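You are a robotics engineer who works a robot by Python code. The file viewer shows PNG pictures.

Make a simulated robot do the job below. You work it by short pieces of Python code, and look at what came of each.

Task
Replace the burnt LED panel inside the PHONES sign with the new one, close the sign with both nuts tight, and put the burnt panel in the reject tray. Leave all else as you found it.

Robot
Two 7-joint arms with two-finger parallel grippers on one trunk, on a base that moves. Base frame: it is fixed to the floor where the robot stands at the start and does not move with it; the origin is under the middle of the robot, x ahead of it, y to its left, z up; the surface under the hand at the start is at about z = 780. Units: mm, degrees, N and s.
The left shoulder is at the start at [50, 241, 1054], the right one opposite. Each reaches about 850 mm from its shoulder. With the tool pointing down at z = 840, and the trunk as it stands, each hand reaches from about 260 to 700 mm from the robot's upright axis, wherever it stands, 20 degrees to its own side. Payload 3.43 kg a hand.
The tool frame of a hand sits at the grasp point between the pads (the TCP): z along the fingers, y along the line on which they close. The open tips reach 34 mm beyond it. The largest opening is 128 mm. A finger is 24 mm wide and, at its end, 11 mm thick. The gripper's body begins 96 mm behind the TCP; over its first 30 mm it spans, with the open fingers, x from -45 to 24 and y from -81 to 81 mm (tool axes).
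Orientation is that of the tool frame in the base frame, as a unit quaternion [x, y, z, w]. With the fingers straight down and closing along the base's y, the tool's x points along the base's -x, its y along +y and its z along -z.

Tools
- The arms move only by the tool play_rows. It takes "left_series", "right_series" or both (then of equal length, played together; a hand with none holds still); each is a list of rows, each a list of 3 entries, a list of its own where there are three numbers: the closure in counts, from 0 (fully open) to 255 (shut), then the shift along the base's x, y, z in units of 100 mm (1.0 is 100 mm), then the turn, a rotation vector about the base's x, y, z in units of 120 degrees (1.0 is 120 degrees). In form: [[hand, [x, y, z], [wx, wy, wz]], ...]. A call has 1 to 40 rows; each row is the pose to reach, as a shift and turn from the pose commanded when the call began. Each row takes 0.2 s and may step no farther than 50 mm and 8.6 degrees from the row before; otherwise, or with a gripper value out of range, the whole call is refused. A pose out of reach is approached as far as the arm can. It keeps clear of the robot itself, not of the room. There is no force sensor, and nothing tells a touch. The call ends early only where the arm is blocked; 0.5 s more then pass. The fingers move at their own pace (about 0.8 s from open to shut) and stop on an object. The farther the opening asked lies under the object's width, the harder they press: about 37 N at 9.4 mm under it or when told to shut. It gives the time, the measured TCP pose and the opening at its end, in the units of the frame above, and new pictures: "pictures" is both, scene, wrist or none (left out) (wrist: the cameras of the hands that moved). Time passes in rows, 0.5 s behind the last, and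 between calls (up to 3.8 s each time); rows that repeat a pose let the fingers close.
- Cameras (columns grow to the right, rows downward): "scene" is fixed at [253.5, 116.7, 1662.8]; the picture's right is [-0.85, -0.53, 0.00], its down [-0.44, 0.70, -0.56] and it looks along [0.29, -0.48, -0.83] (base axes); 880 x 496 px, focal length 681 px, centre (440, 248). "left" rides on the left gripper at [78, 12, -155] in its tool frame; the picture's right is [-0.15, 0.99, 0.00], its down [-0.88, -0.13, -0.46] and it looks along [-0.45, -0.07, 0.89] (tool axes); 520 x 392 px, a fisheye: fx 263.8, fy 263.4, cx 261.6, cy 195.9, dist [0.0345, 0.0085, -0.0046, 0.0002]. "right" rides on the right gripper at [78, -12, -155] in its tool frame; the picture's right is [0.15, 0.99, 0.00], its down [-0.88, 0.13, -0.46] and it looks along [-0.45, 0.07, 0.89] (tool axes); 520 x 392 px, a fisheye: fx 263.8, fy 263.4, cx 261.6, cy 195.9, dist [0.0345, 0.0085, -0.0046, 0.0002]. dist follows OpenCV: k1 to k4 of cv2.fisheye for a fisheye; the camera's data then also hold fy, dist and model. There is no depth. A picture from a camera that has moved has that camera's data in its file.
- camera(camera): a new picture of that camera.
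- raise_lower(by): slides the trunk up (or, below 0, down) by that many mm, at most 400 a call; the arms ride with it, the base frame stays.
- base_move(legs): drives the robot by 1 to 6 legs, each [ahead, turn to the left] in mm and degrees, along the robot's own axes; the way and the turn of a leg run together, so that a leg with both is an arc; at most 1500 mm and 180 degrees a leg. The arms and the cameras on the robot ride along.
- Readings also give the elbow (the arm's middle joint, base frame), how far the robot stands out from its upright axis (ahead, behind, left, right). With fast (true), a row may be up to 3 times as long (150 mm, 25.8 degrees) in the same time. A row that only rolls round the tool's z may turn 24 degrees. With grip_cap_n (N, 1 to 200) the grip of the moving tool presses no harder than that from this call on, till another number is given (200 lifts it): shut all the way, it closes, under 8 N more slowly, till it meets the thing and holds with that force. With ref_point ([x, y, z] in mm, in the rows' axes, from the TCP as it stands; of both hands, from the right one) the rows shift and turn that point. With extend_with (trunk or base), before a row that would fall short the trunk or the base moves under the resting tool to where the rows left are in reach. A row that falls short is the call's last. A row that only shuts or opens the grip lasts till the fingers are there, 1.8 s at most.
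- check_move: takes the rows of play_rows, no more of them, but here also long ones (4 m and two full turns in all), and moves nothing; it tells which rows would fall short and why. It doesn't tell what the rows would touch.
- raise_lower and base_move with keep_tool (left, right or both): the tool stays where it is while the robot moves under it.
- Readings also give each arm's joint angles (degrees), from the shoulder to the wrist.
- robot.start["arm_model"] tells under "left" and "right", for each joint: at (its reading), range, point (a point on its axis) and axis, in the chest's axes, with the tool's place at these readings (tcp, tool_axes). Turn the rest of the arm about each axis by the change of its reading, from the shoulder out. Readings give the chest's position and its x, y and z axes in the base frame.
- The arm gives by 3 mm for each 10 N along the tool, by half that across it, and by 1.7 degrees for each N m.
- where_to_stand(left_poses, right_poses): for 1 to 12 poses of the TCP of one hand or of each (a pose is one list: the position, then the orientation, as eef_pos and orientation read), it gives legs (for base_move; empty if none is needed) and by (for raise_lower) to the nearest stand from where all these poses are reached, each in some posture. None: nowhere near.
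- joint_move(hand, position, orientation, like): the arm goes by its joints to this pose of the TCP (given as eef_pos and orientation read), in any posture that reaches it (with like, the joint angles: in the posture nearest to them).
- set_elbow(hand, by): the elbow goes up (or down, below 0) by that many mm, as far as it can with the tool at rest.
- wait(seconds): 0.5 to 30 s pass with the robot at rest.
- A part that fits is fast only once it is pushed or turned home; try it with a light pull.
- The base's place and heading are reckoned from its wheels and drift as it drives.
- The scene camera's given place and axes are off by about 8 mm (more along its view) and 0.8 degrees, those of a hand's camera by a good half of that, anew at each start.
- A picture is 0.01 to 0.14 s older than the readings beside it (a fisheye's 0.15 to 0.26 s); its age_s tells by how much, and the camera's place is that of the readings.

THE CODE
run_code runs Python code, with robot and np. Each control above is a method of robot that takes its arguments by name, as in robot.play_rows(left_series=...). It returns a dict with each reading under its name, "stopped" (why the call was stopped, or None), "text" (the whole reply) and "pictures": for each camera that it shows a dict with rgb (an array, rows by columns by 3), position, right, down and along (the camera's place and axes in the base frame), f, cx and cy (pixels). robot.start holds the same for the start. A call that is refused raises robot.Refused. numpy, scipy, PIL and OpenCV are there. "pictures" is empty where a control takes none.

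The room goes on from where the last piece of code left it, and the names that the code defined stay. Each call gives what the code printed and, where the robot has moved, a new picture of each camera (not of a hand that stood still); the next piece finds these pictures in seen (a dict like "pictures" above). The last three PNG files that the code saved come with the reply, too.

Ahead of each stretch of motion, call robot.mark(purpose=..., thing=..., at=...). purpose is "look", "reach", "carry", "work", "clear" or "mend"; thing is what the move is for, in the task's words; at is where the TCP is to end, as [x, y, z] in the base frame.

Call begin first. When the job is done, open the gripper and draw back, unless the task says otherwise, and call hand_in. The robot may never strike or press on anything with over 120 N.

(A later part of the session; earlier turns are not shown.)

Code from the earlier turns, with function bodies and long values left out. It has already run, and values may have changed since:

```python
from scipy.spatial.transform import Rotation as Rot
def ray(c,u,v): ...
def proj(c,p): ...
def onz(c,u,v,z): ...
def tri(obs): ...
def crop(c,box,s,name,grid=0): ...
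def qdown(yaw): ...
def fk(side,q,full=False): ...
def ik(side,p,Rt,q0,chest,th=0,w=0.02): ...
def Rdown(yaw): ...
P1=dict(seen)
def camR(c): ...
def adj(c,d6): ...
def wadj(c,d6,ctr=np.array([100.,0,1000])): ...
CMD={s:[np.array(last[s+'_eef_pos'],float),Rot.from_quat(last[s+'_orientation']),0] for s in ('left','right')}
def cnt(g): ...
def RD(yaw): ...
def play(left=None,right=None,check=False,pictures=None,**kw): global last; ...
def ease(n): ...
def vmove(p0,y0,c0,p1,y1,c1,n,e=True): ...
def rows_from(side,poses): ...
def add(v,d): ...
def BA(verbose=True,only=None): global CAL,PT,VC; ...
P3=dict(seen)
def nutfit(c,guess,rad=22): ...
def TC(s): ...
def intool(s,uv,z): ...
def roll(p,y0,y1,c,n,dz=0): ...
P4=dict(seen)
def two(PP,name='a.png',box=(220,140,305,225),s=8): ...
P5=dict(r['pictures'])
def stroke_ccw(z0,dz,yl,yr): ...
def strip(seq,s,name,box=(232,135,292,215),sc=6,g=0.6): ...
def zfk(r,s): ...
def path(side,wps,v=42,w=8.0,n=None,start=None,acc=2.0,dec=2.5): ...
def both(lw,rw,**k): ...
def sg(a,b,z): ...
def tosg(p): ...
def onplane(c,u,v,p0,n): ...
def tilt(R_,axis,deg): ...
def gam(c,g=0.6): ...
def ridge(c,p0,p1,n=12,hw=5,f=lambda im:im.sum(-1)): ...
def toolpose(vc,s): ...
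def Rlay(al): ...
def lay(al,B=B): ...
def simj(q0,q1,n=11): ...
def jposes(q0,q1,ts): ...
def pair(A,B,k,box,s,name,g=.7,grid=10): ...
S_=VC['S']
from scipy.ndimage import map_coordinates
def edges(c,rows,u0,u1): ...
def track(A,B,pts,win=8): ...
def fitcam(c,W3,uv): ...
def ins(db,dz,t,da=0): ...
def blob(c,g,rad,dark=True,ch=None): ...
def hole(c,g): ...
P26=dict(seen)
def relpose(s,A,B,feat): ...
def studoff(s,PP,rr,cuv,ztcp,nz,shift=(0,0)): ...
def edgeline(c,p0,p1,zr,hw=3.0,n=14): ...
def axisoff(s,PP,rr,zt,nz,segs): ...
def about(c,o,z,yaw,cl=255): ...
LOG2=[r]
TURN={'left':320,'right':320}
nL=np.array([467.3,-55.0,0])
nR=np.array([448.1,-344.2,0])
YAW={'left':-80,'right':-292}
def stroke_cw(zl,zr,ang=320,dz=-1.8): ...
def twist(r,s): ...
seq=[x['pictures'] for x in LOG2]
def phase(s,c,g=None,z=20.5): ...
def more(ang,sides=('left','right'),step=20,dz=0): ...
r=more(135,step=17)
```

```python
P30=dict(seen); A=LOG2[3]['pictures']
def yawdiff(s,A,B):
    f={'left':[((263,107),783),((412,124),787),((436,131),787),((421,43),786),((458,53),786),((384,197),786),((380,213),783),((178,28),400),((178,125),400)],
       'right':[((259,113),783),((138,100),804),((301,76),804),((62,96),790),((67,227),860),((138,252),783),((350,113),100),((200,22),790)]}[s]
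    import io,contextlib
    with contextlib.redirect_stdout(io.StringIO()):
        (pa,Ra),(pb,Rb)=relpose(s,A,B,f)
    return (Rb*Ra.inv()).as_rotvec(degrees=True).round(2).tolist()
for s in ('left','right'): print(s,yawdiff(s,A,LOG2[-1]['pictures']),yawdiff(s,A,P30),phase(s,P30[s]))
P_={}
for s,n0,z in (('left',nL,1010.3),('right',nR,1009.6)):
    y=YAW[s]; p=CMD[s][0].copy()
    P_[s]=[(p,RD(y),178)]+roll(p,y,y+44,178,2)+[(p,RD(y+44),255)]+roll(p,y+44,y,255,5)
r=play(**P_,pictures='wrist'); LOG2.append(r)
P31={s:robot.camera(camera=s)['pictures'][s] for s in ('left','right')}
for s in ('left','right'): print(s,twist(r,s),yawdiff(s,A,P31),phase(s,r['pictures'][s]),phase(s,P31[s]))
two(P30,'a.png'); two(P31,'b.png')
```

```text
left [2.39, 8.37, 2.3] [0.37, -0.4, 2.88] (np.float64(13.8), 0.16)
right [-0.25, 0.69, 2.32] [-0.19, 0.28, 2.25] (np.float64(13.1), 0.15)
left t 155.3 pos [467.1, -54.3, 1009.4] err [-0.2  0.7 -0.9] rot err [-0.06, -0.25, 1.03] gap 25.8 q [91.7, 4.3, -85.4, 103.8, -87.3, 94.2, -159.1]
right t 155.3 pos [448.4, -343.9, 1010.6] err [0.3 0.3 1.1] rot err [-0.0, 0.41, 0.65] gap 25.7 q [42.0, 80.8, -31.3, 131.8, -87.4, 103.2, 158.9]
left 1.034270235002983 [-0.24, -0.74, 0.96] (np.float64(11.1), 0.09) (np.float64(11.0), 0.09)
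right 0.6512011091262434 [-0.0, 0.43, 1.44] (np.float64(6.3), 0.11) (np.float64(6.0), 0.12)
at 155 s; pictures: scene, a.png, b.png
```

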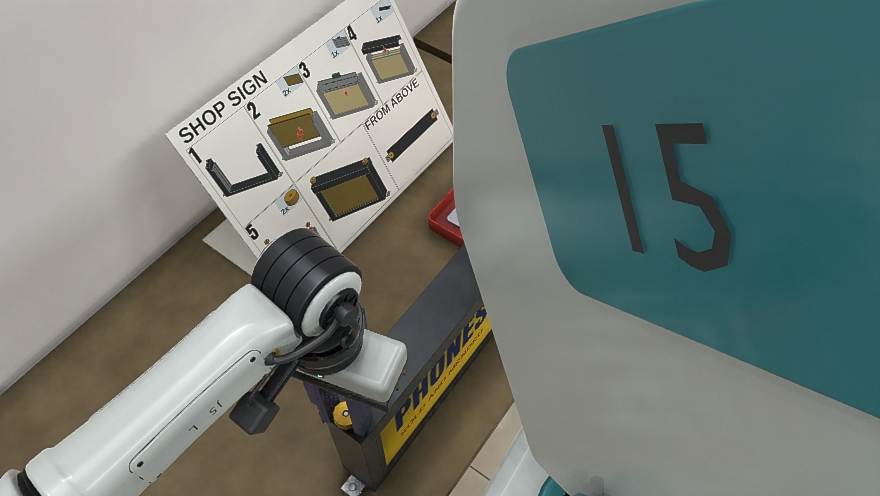

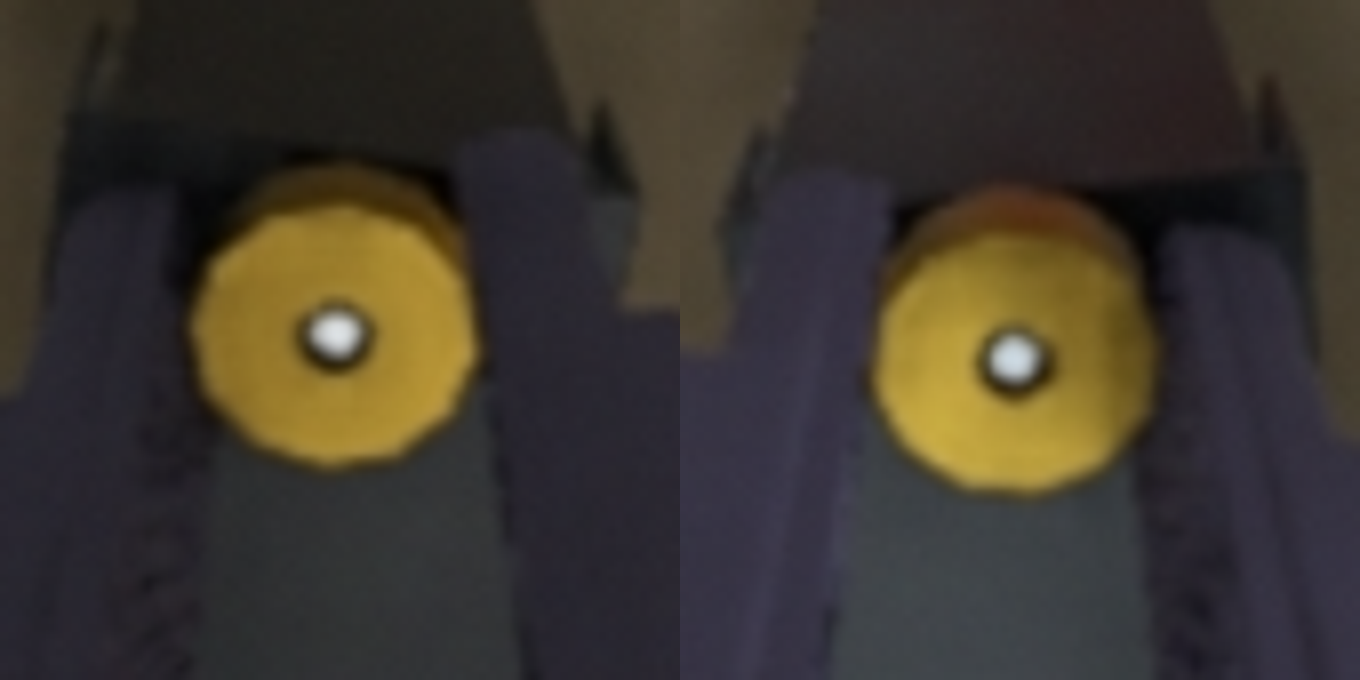

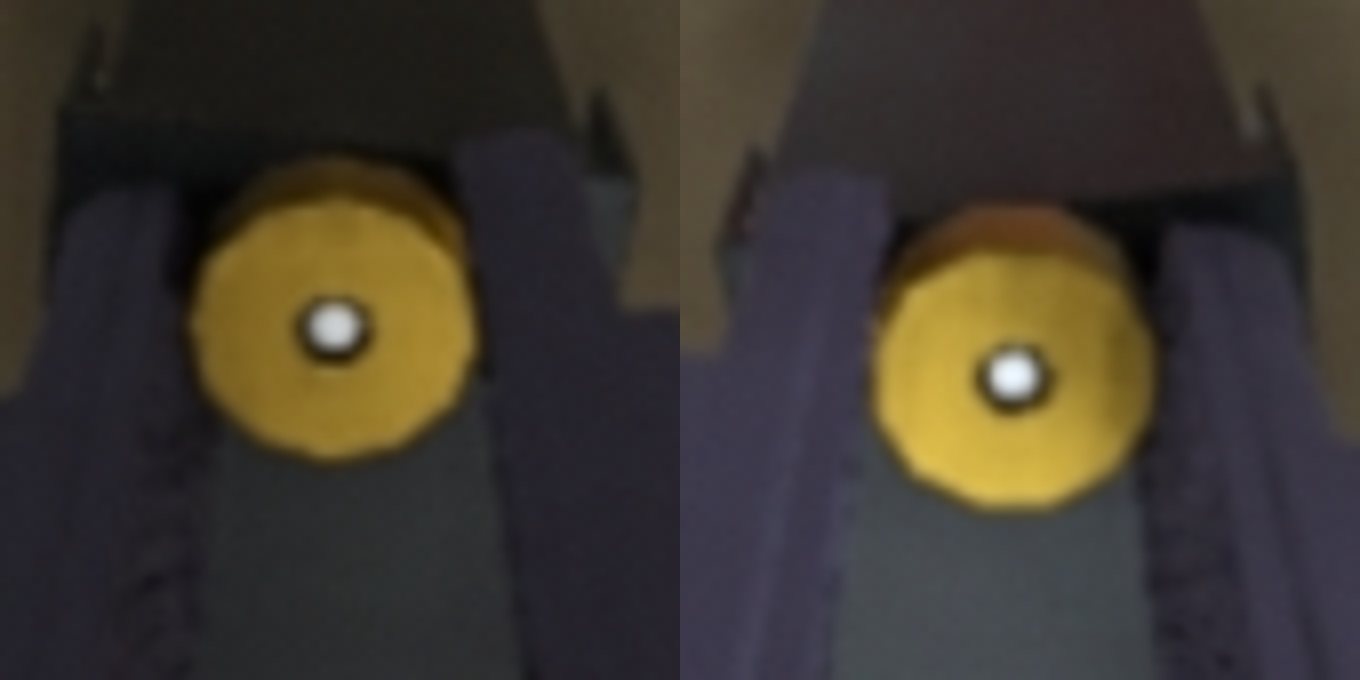

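```python
P_={}
for s in ('left','right'):
    y=YAW[s]; p=CMD[s][0].copy()
    P_[s]=[(p,RD(y),182),(p,RD(y+22),182),(p,RD(y+22),255)]+roll(p,y+22,y,255,3)
r=play(**P_,pictures='wrist'); LOG2.append(r)
P32={s:robot.camera(camera=s)['pictures'][s] for s in ('left','right')}
for s in ('left','right'): print(s,twist(r,s),yawdiff(s,A,P32),phase(s,r['pictures'][s]),phase(s,P32[s]))
two(P32,'a.png'); two(P3,'b.png')
```

```text
left t 158.1 pos [467.1, -54.6, 1009.4] err [-0.2  0.4 -0.9] rot err [0.1, -0.24, 1.03] gap 25.8 q [91.7, 4.1, -85.4, 103.6, -87.4, 94.3, -159.1]
right t 158.1 pos [448.3, -343.9, 1010.5] err [0.2 0.3 1. ] rot err [-0.35, 0.32, 1.06] gap 25.6 q [41.7, 80.6, -31.0, 132.0, -87.7, 103.3, 158.5]
left 1.034270235002983 [0.41, -0.58, 2.16] (np.float64(13.0), 0.11) (np.float64(12.9), 0.11)
right 1.064243099663173 [-0.19, 0.3, 2.7] (np.float64(11.5), 0.15) (np.float64(11.3), 0.14)
at 158 s; pictures: scene, a.png, b.png
```

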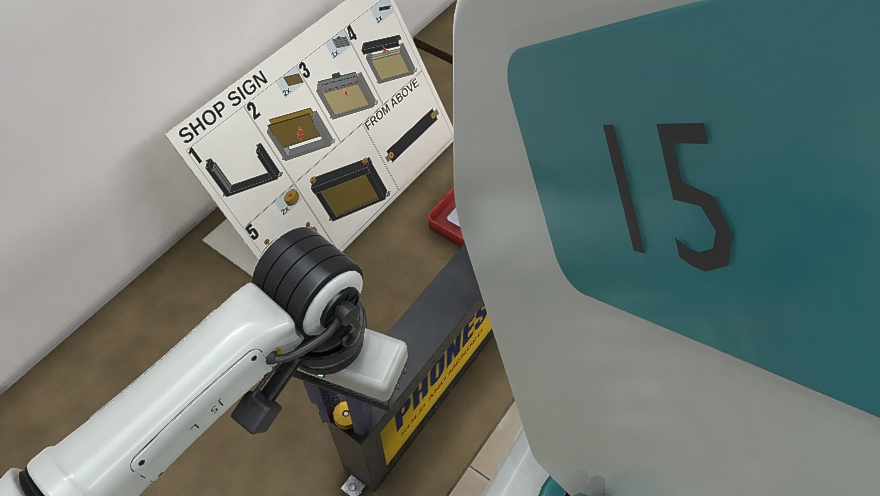

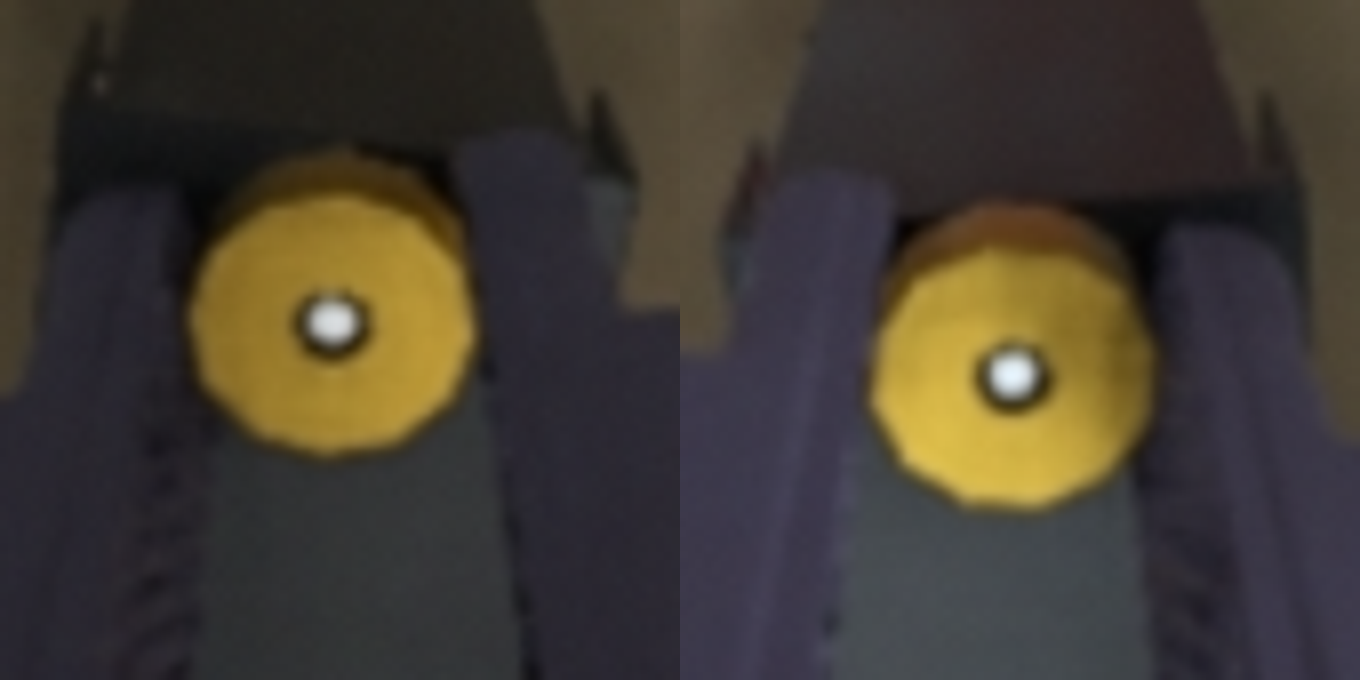

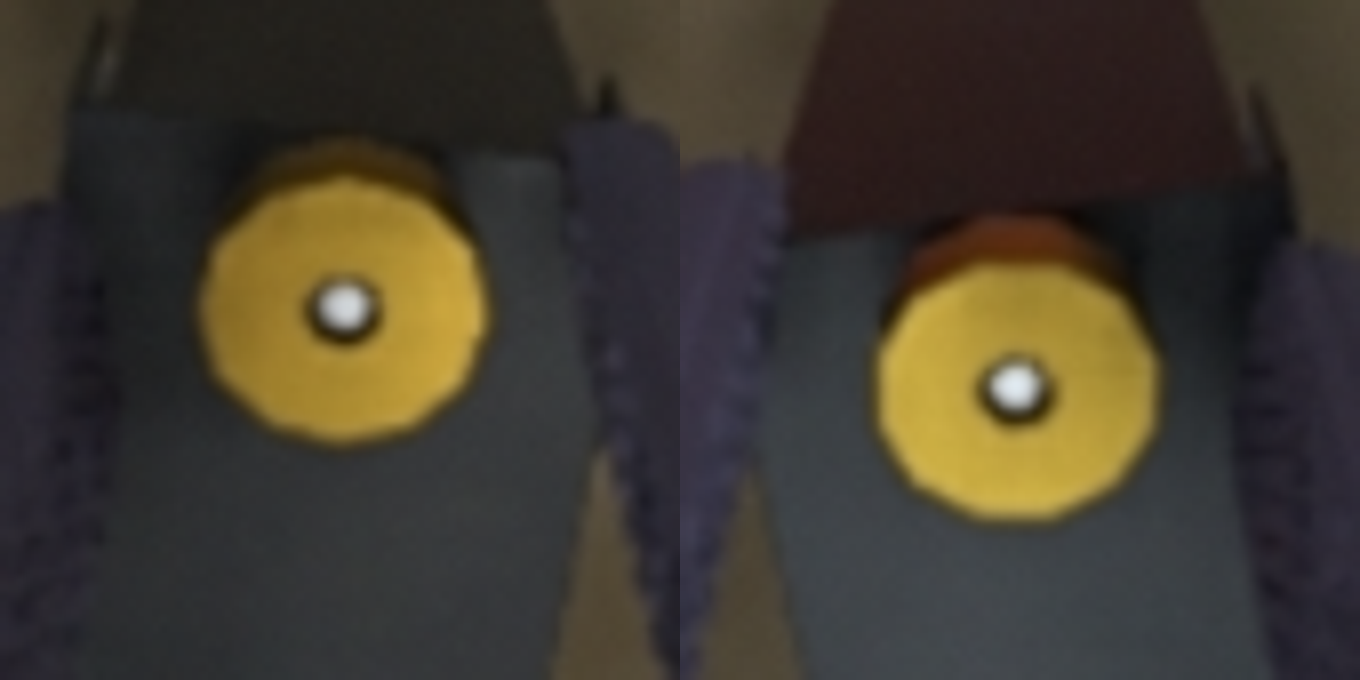

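```python
cl,cr=CMD['left'][0].copy(),CMD['right'][0].copy()
eL=np.array([450,50,1120.]); eR=np.array([440,-410,1110.])
robot.mark(purpose="clear",thing="closed PHONES sign",at=eL.tolist())
for s in CMD: CMD[s][2]=150
Lp,Rp=both([(cl+[0,0,40],RD(-79),100),(eL,RD(-70),0)],[(cr+[0,0,40],RD(-291),100),(eR,RD(-280),0)],v=30)
Lp=[(cl,RD(-80),150)]+Lp+[Lp[-1]]; Rp=[(cr,RD(-292),150)]+Rp+[Rp[-1]]
r=play(left=Lp,right=Rp,check=True)
if 'every row' in r['text']: r=play(left=Lp,right=Rp)
```

```text
every row is in reach
left t 161.3 pos [448.3, 48.2, 1118.2] err [-1.7 -1.8 -1.8] rot err [0.25, -0.04, -0.3] gap 126.4 q [103.7, 22.4, -75.2, 116.7, -69.2, 101.9, -152.0]
right t 161.3 pos [441.4, -411.3, 1110.0] err [ 1.4 -1.3 -0. ] rot err [0.0, -0.0, 0.02] gap 126.2 q [55.5, 88.7, -27.3, 121.5, -75.2, 114.3, 135.3]
at 161 s; pictures: scene, right, left
```

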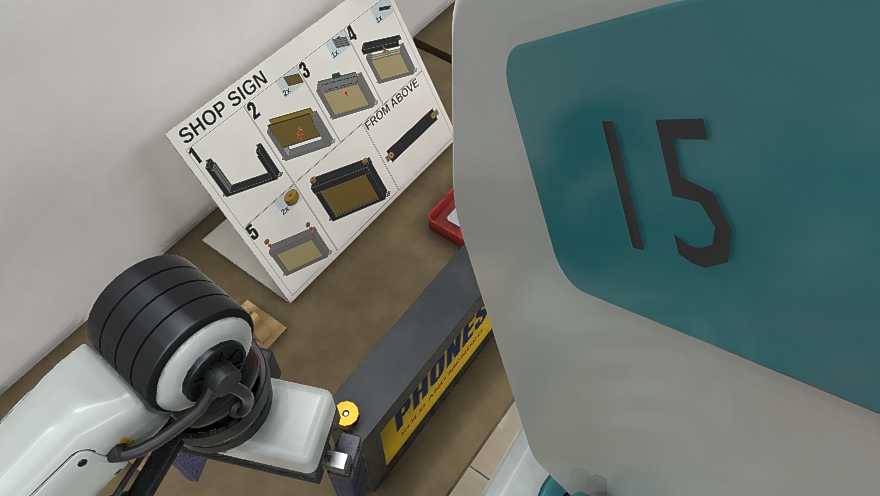

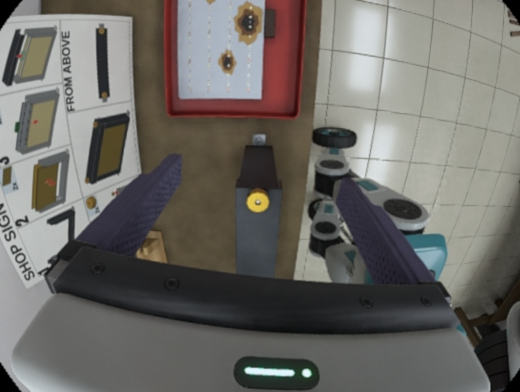

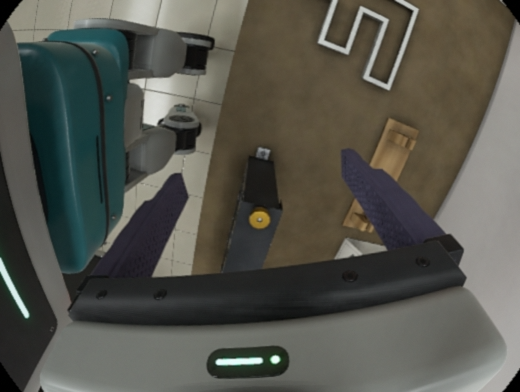

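```python
PE=dict(seen)
pair(P1,PE,'scene',(315,380,395,470),8,'a.png',g=.8)
crop(gam(PE['right'],.7),(215,120,305,240),8,'b.png')
print(onz(S_,*nutfit(PE['scene'],(346,413),17)[0],990.4),onz(S_,*nutfit(P1['scene'],(346,413),17)[0],990.4))
```

```text
[465.3 -56.2 990.4] [466.8 -54.9 990.4]
at 161 s; pictures: a.png, b.png
```

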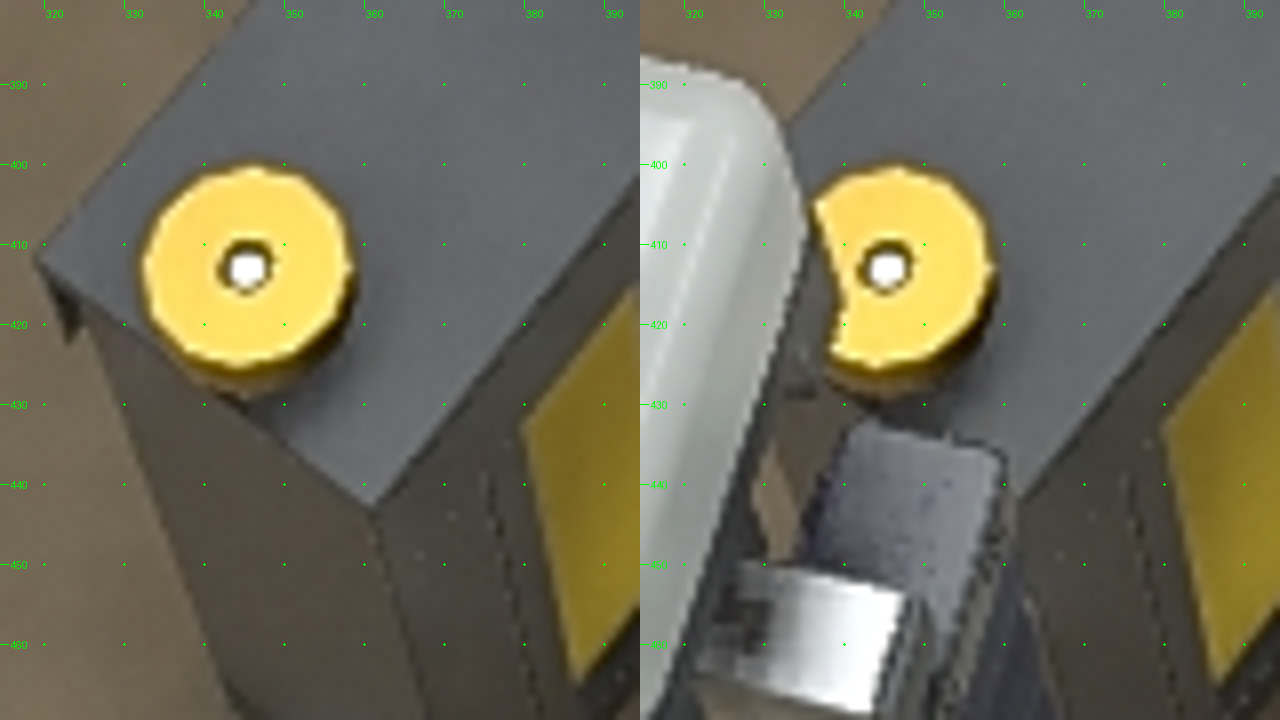

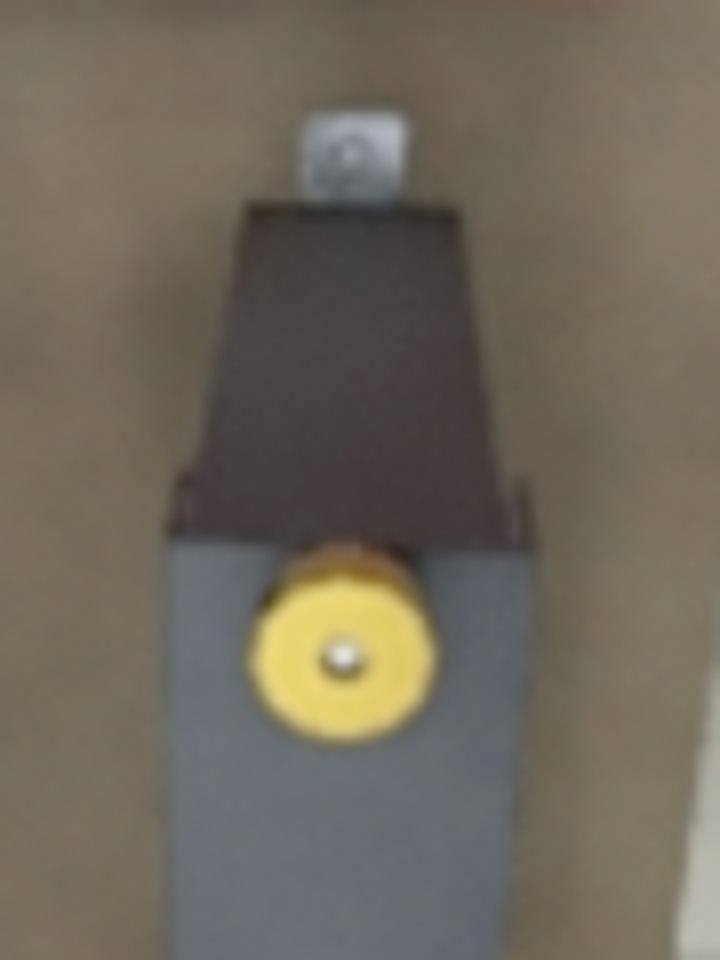

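Request:
hand_in()

```text
Handed in.
```

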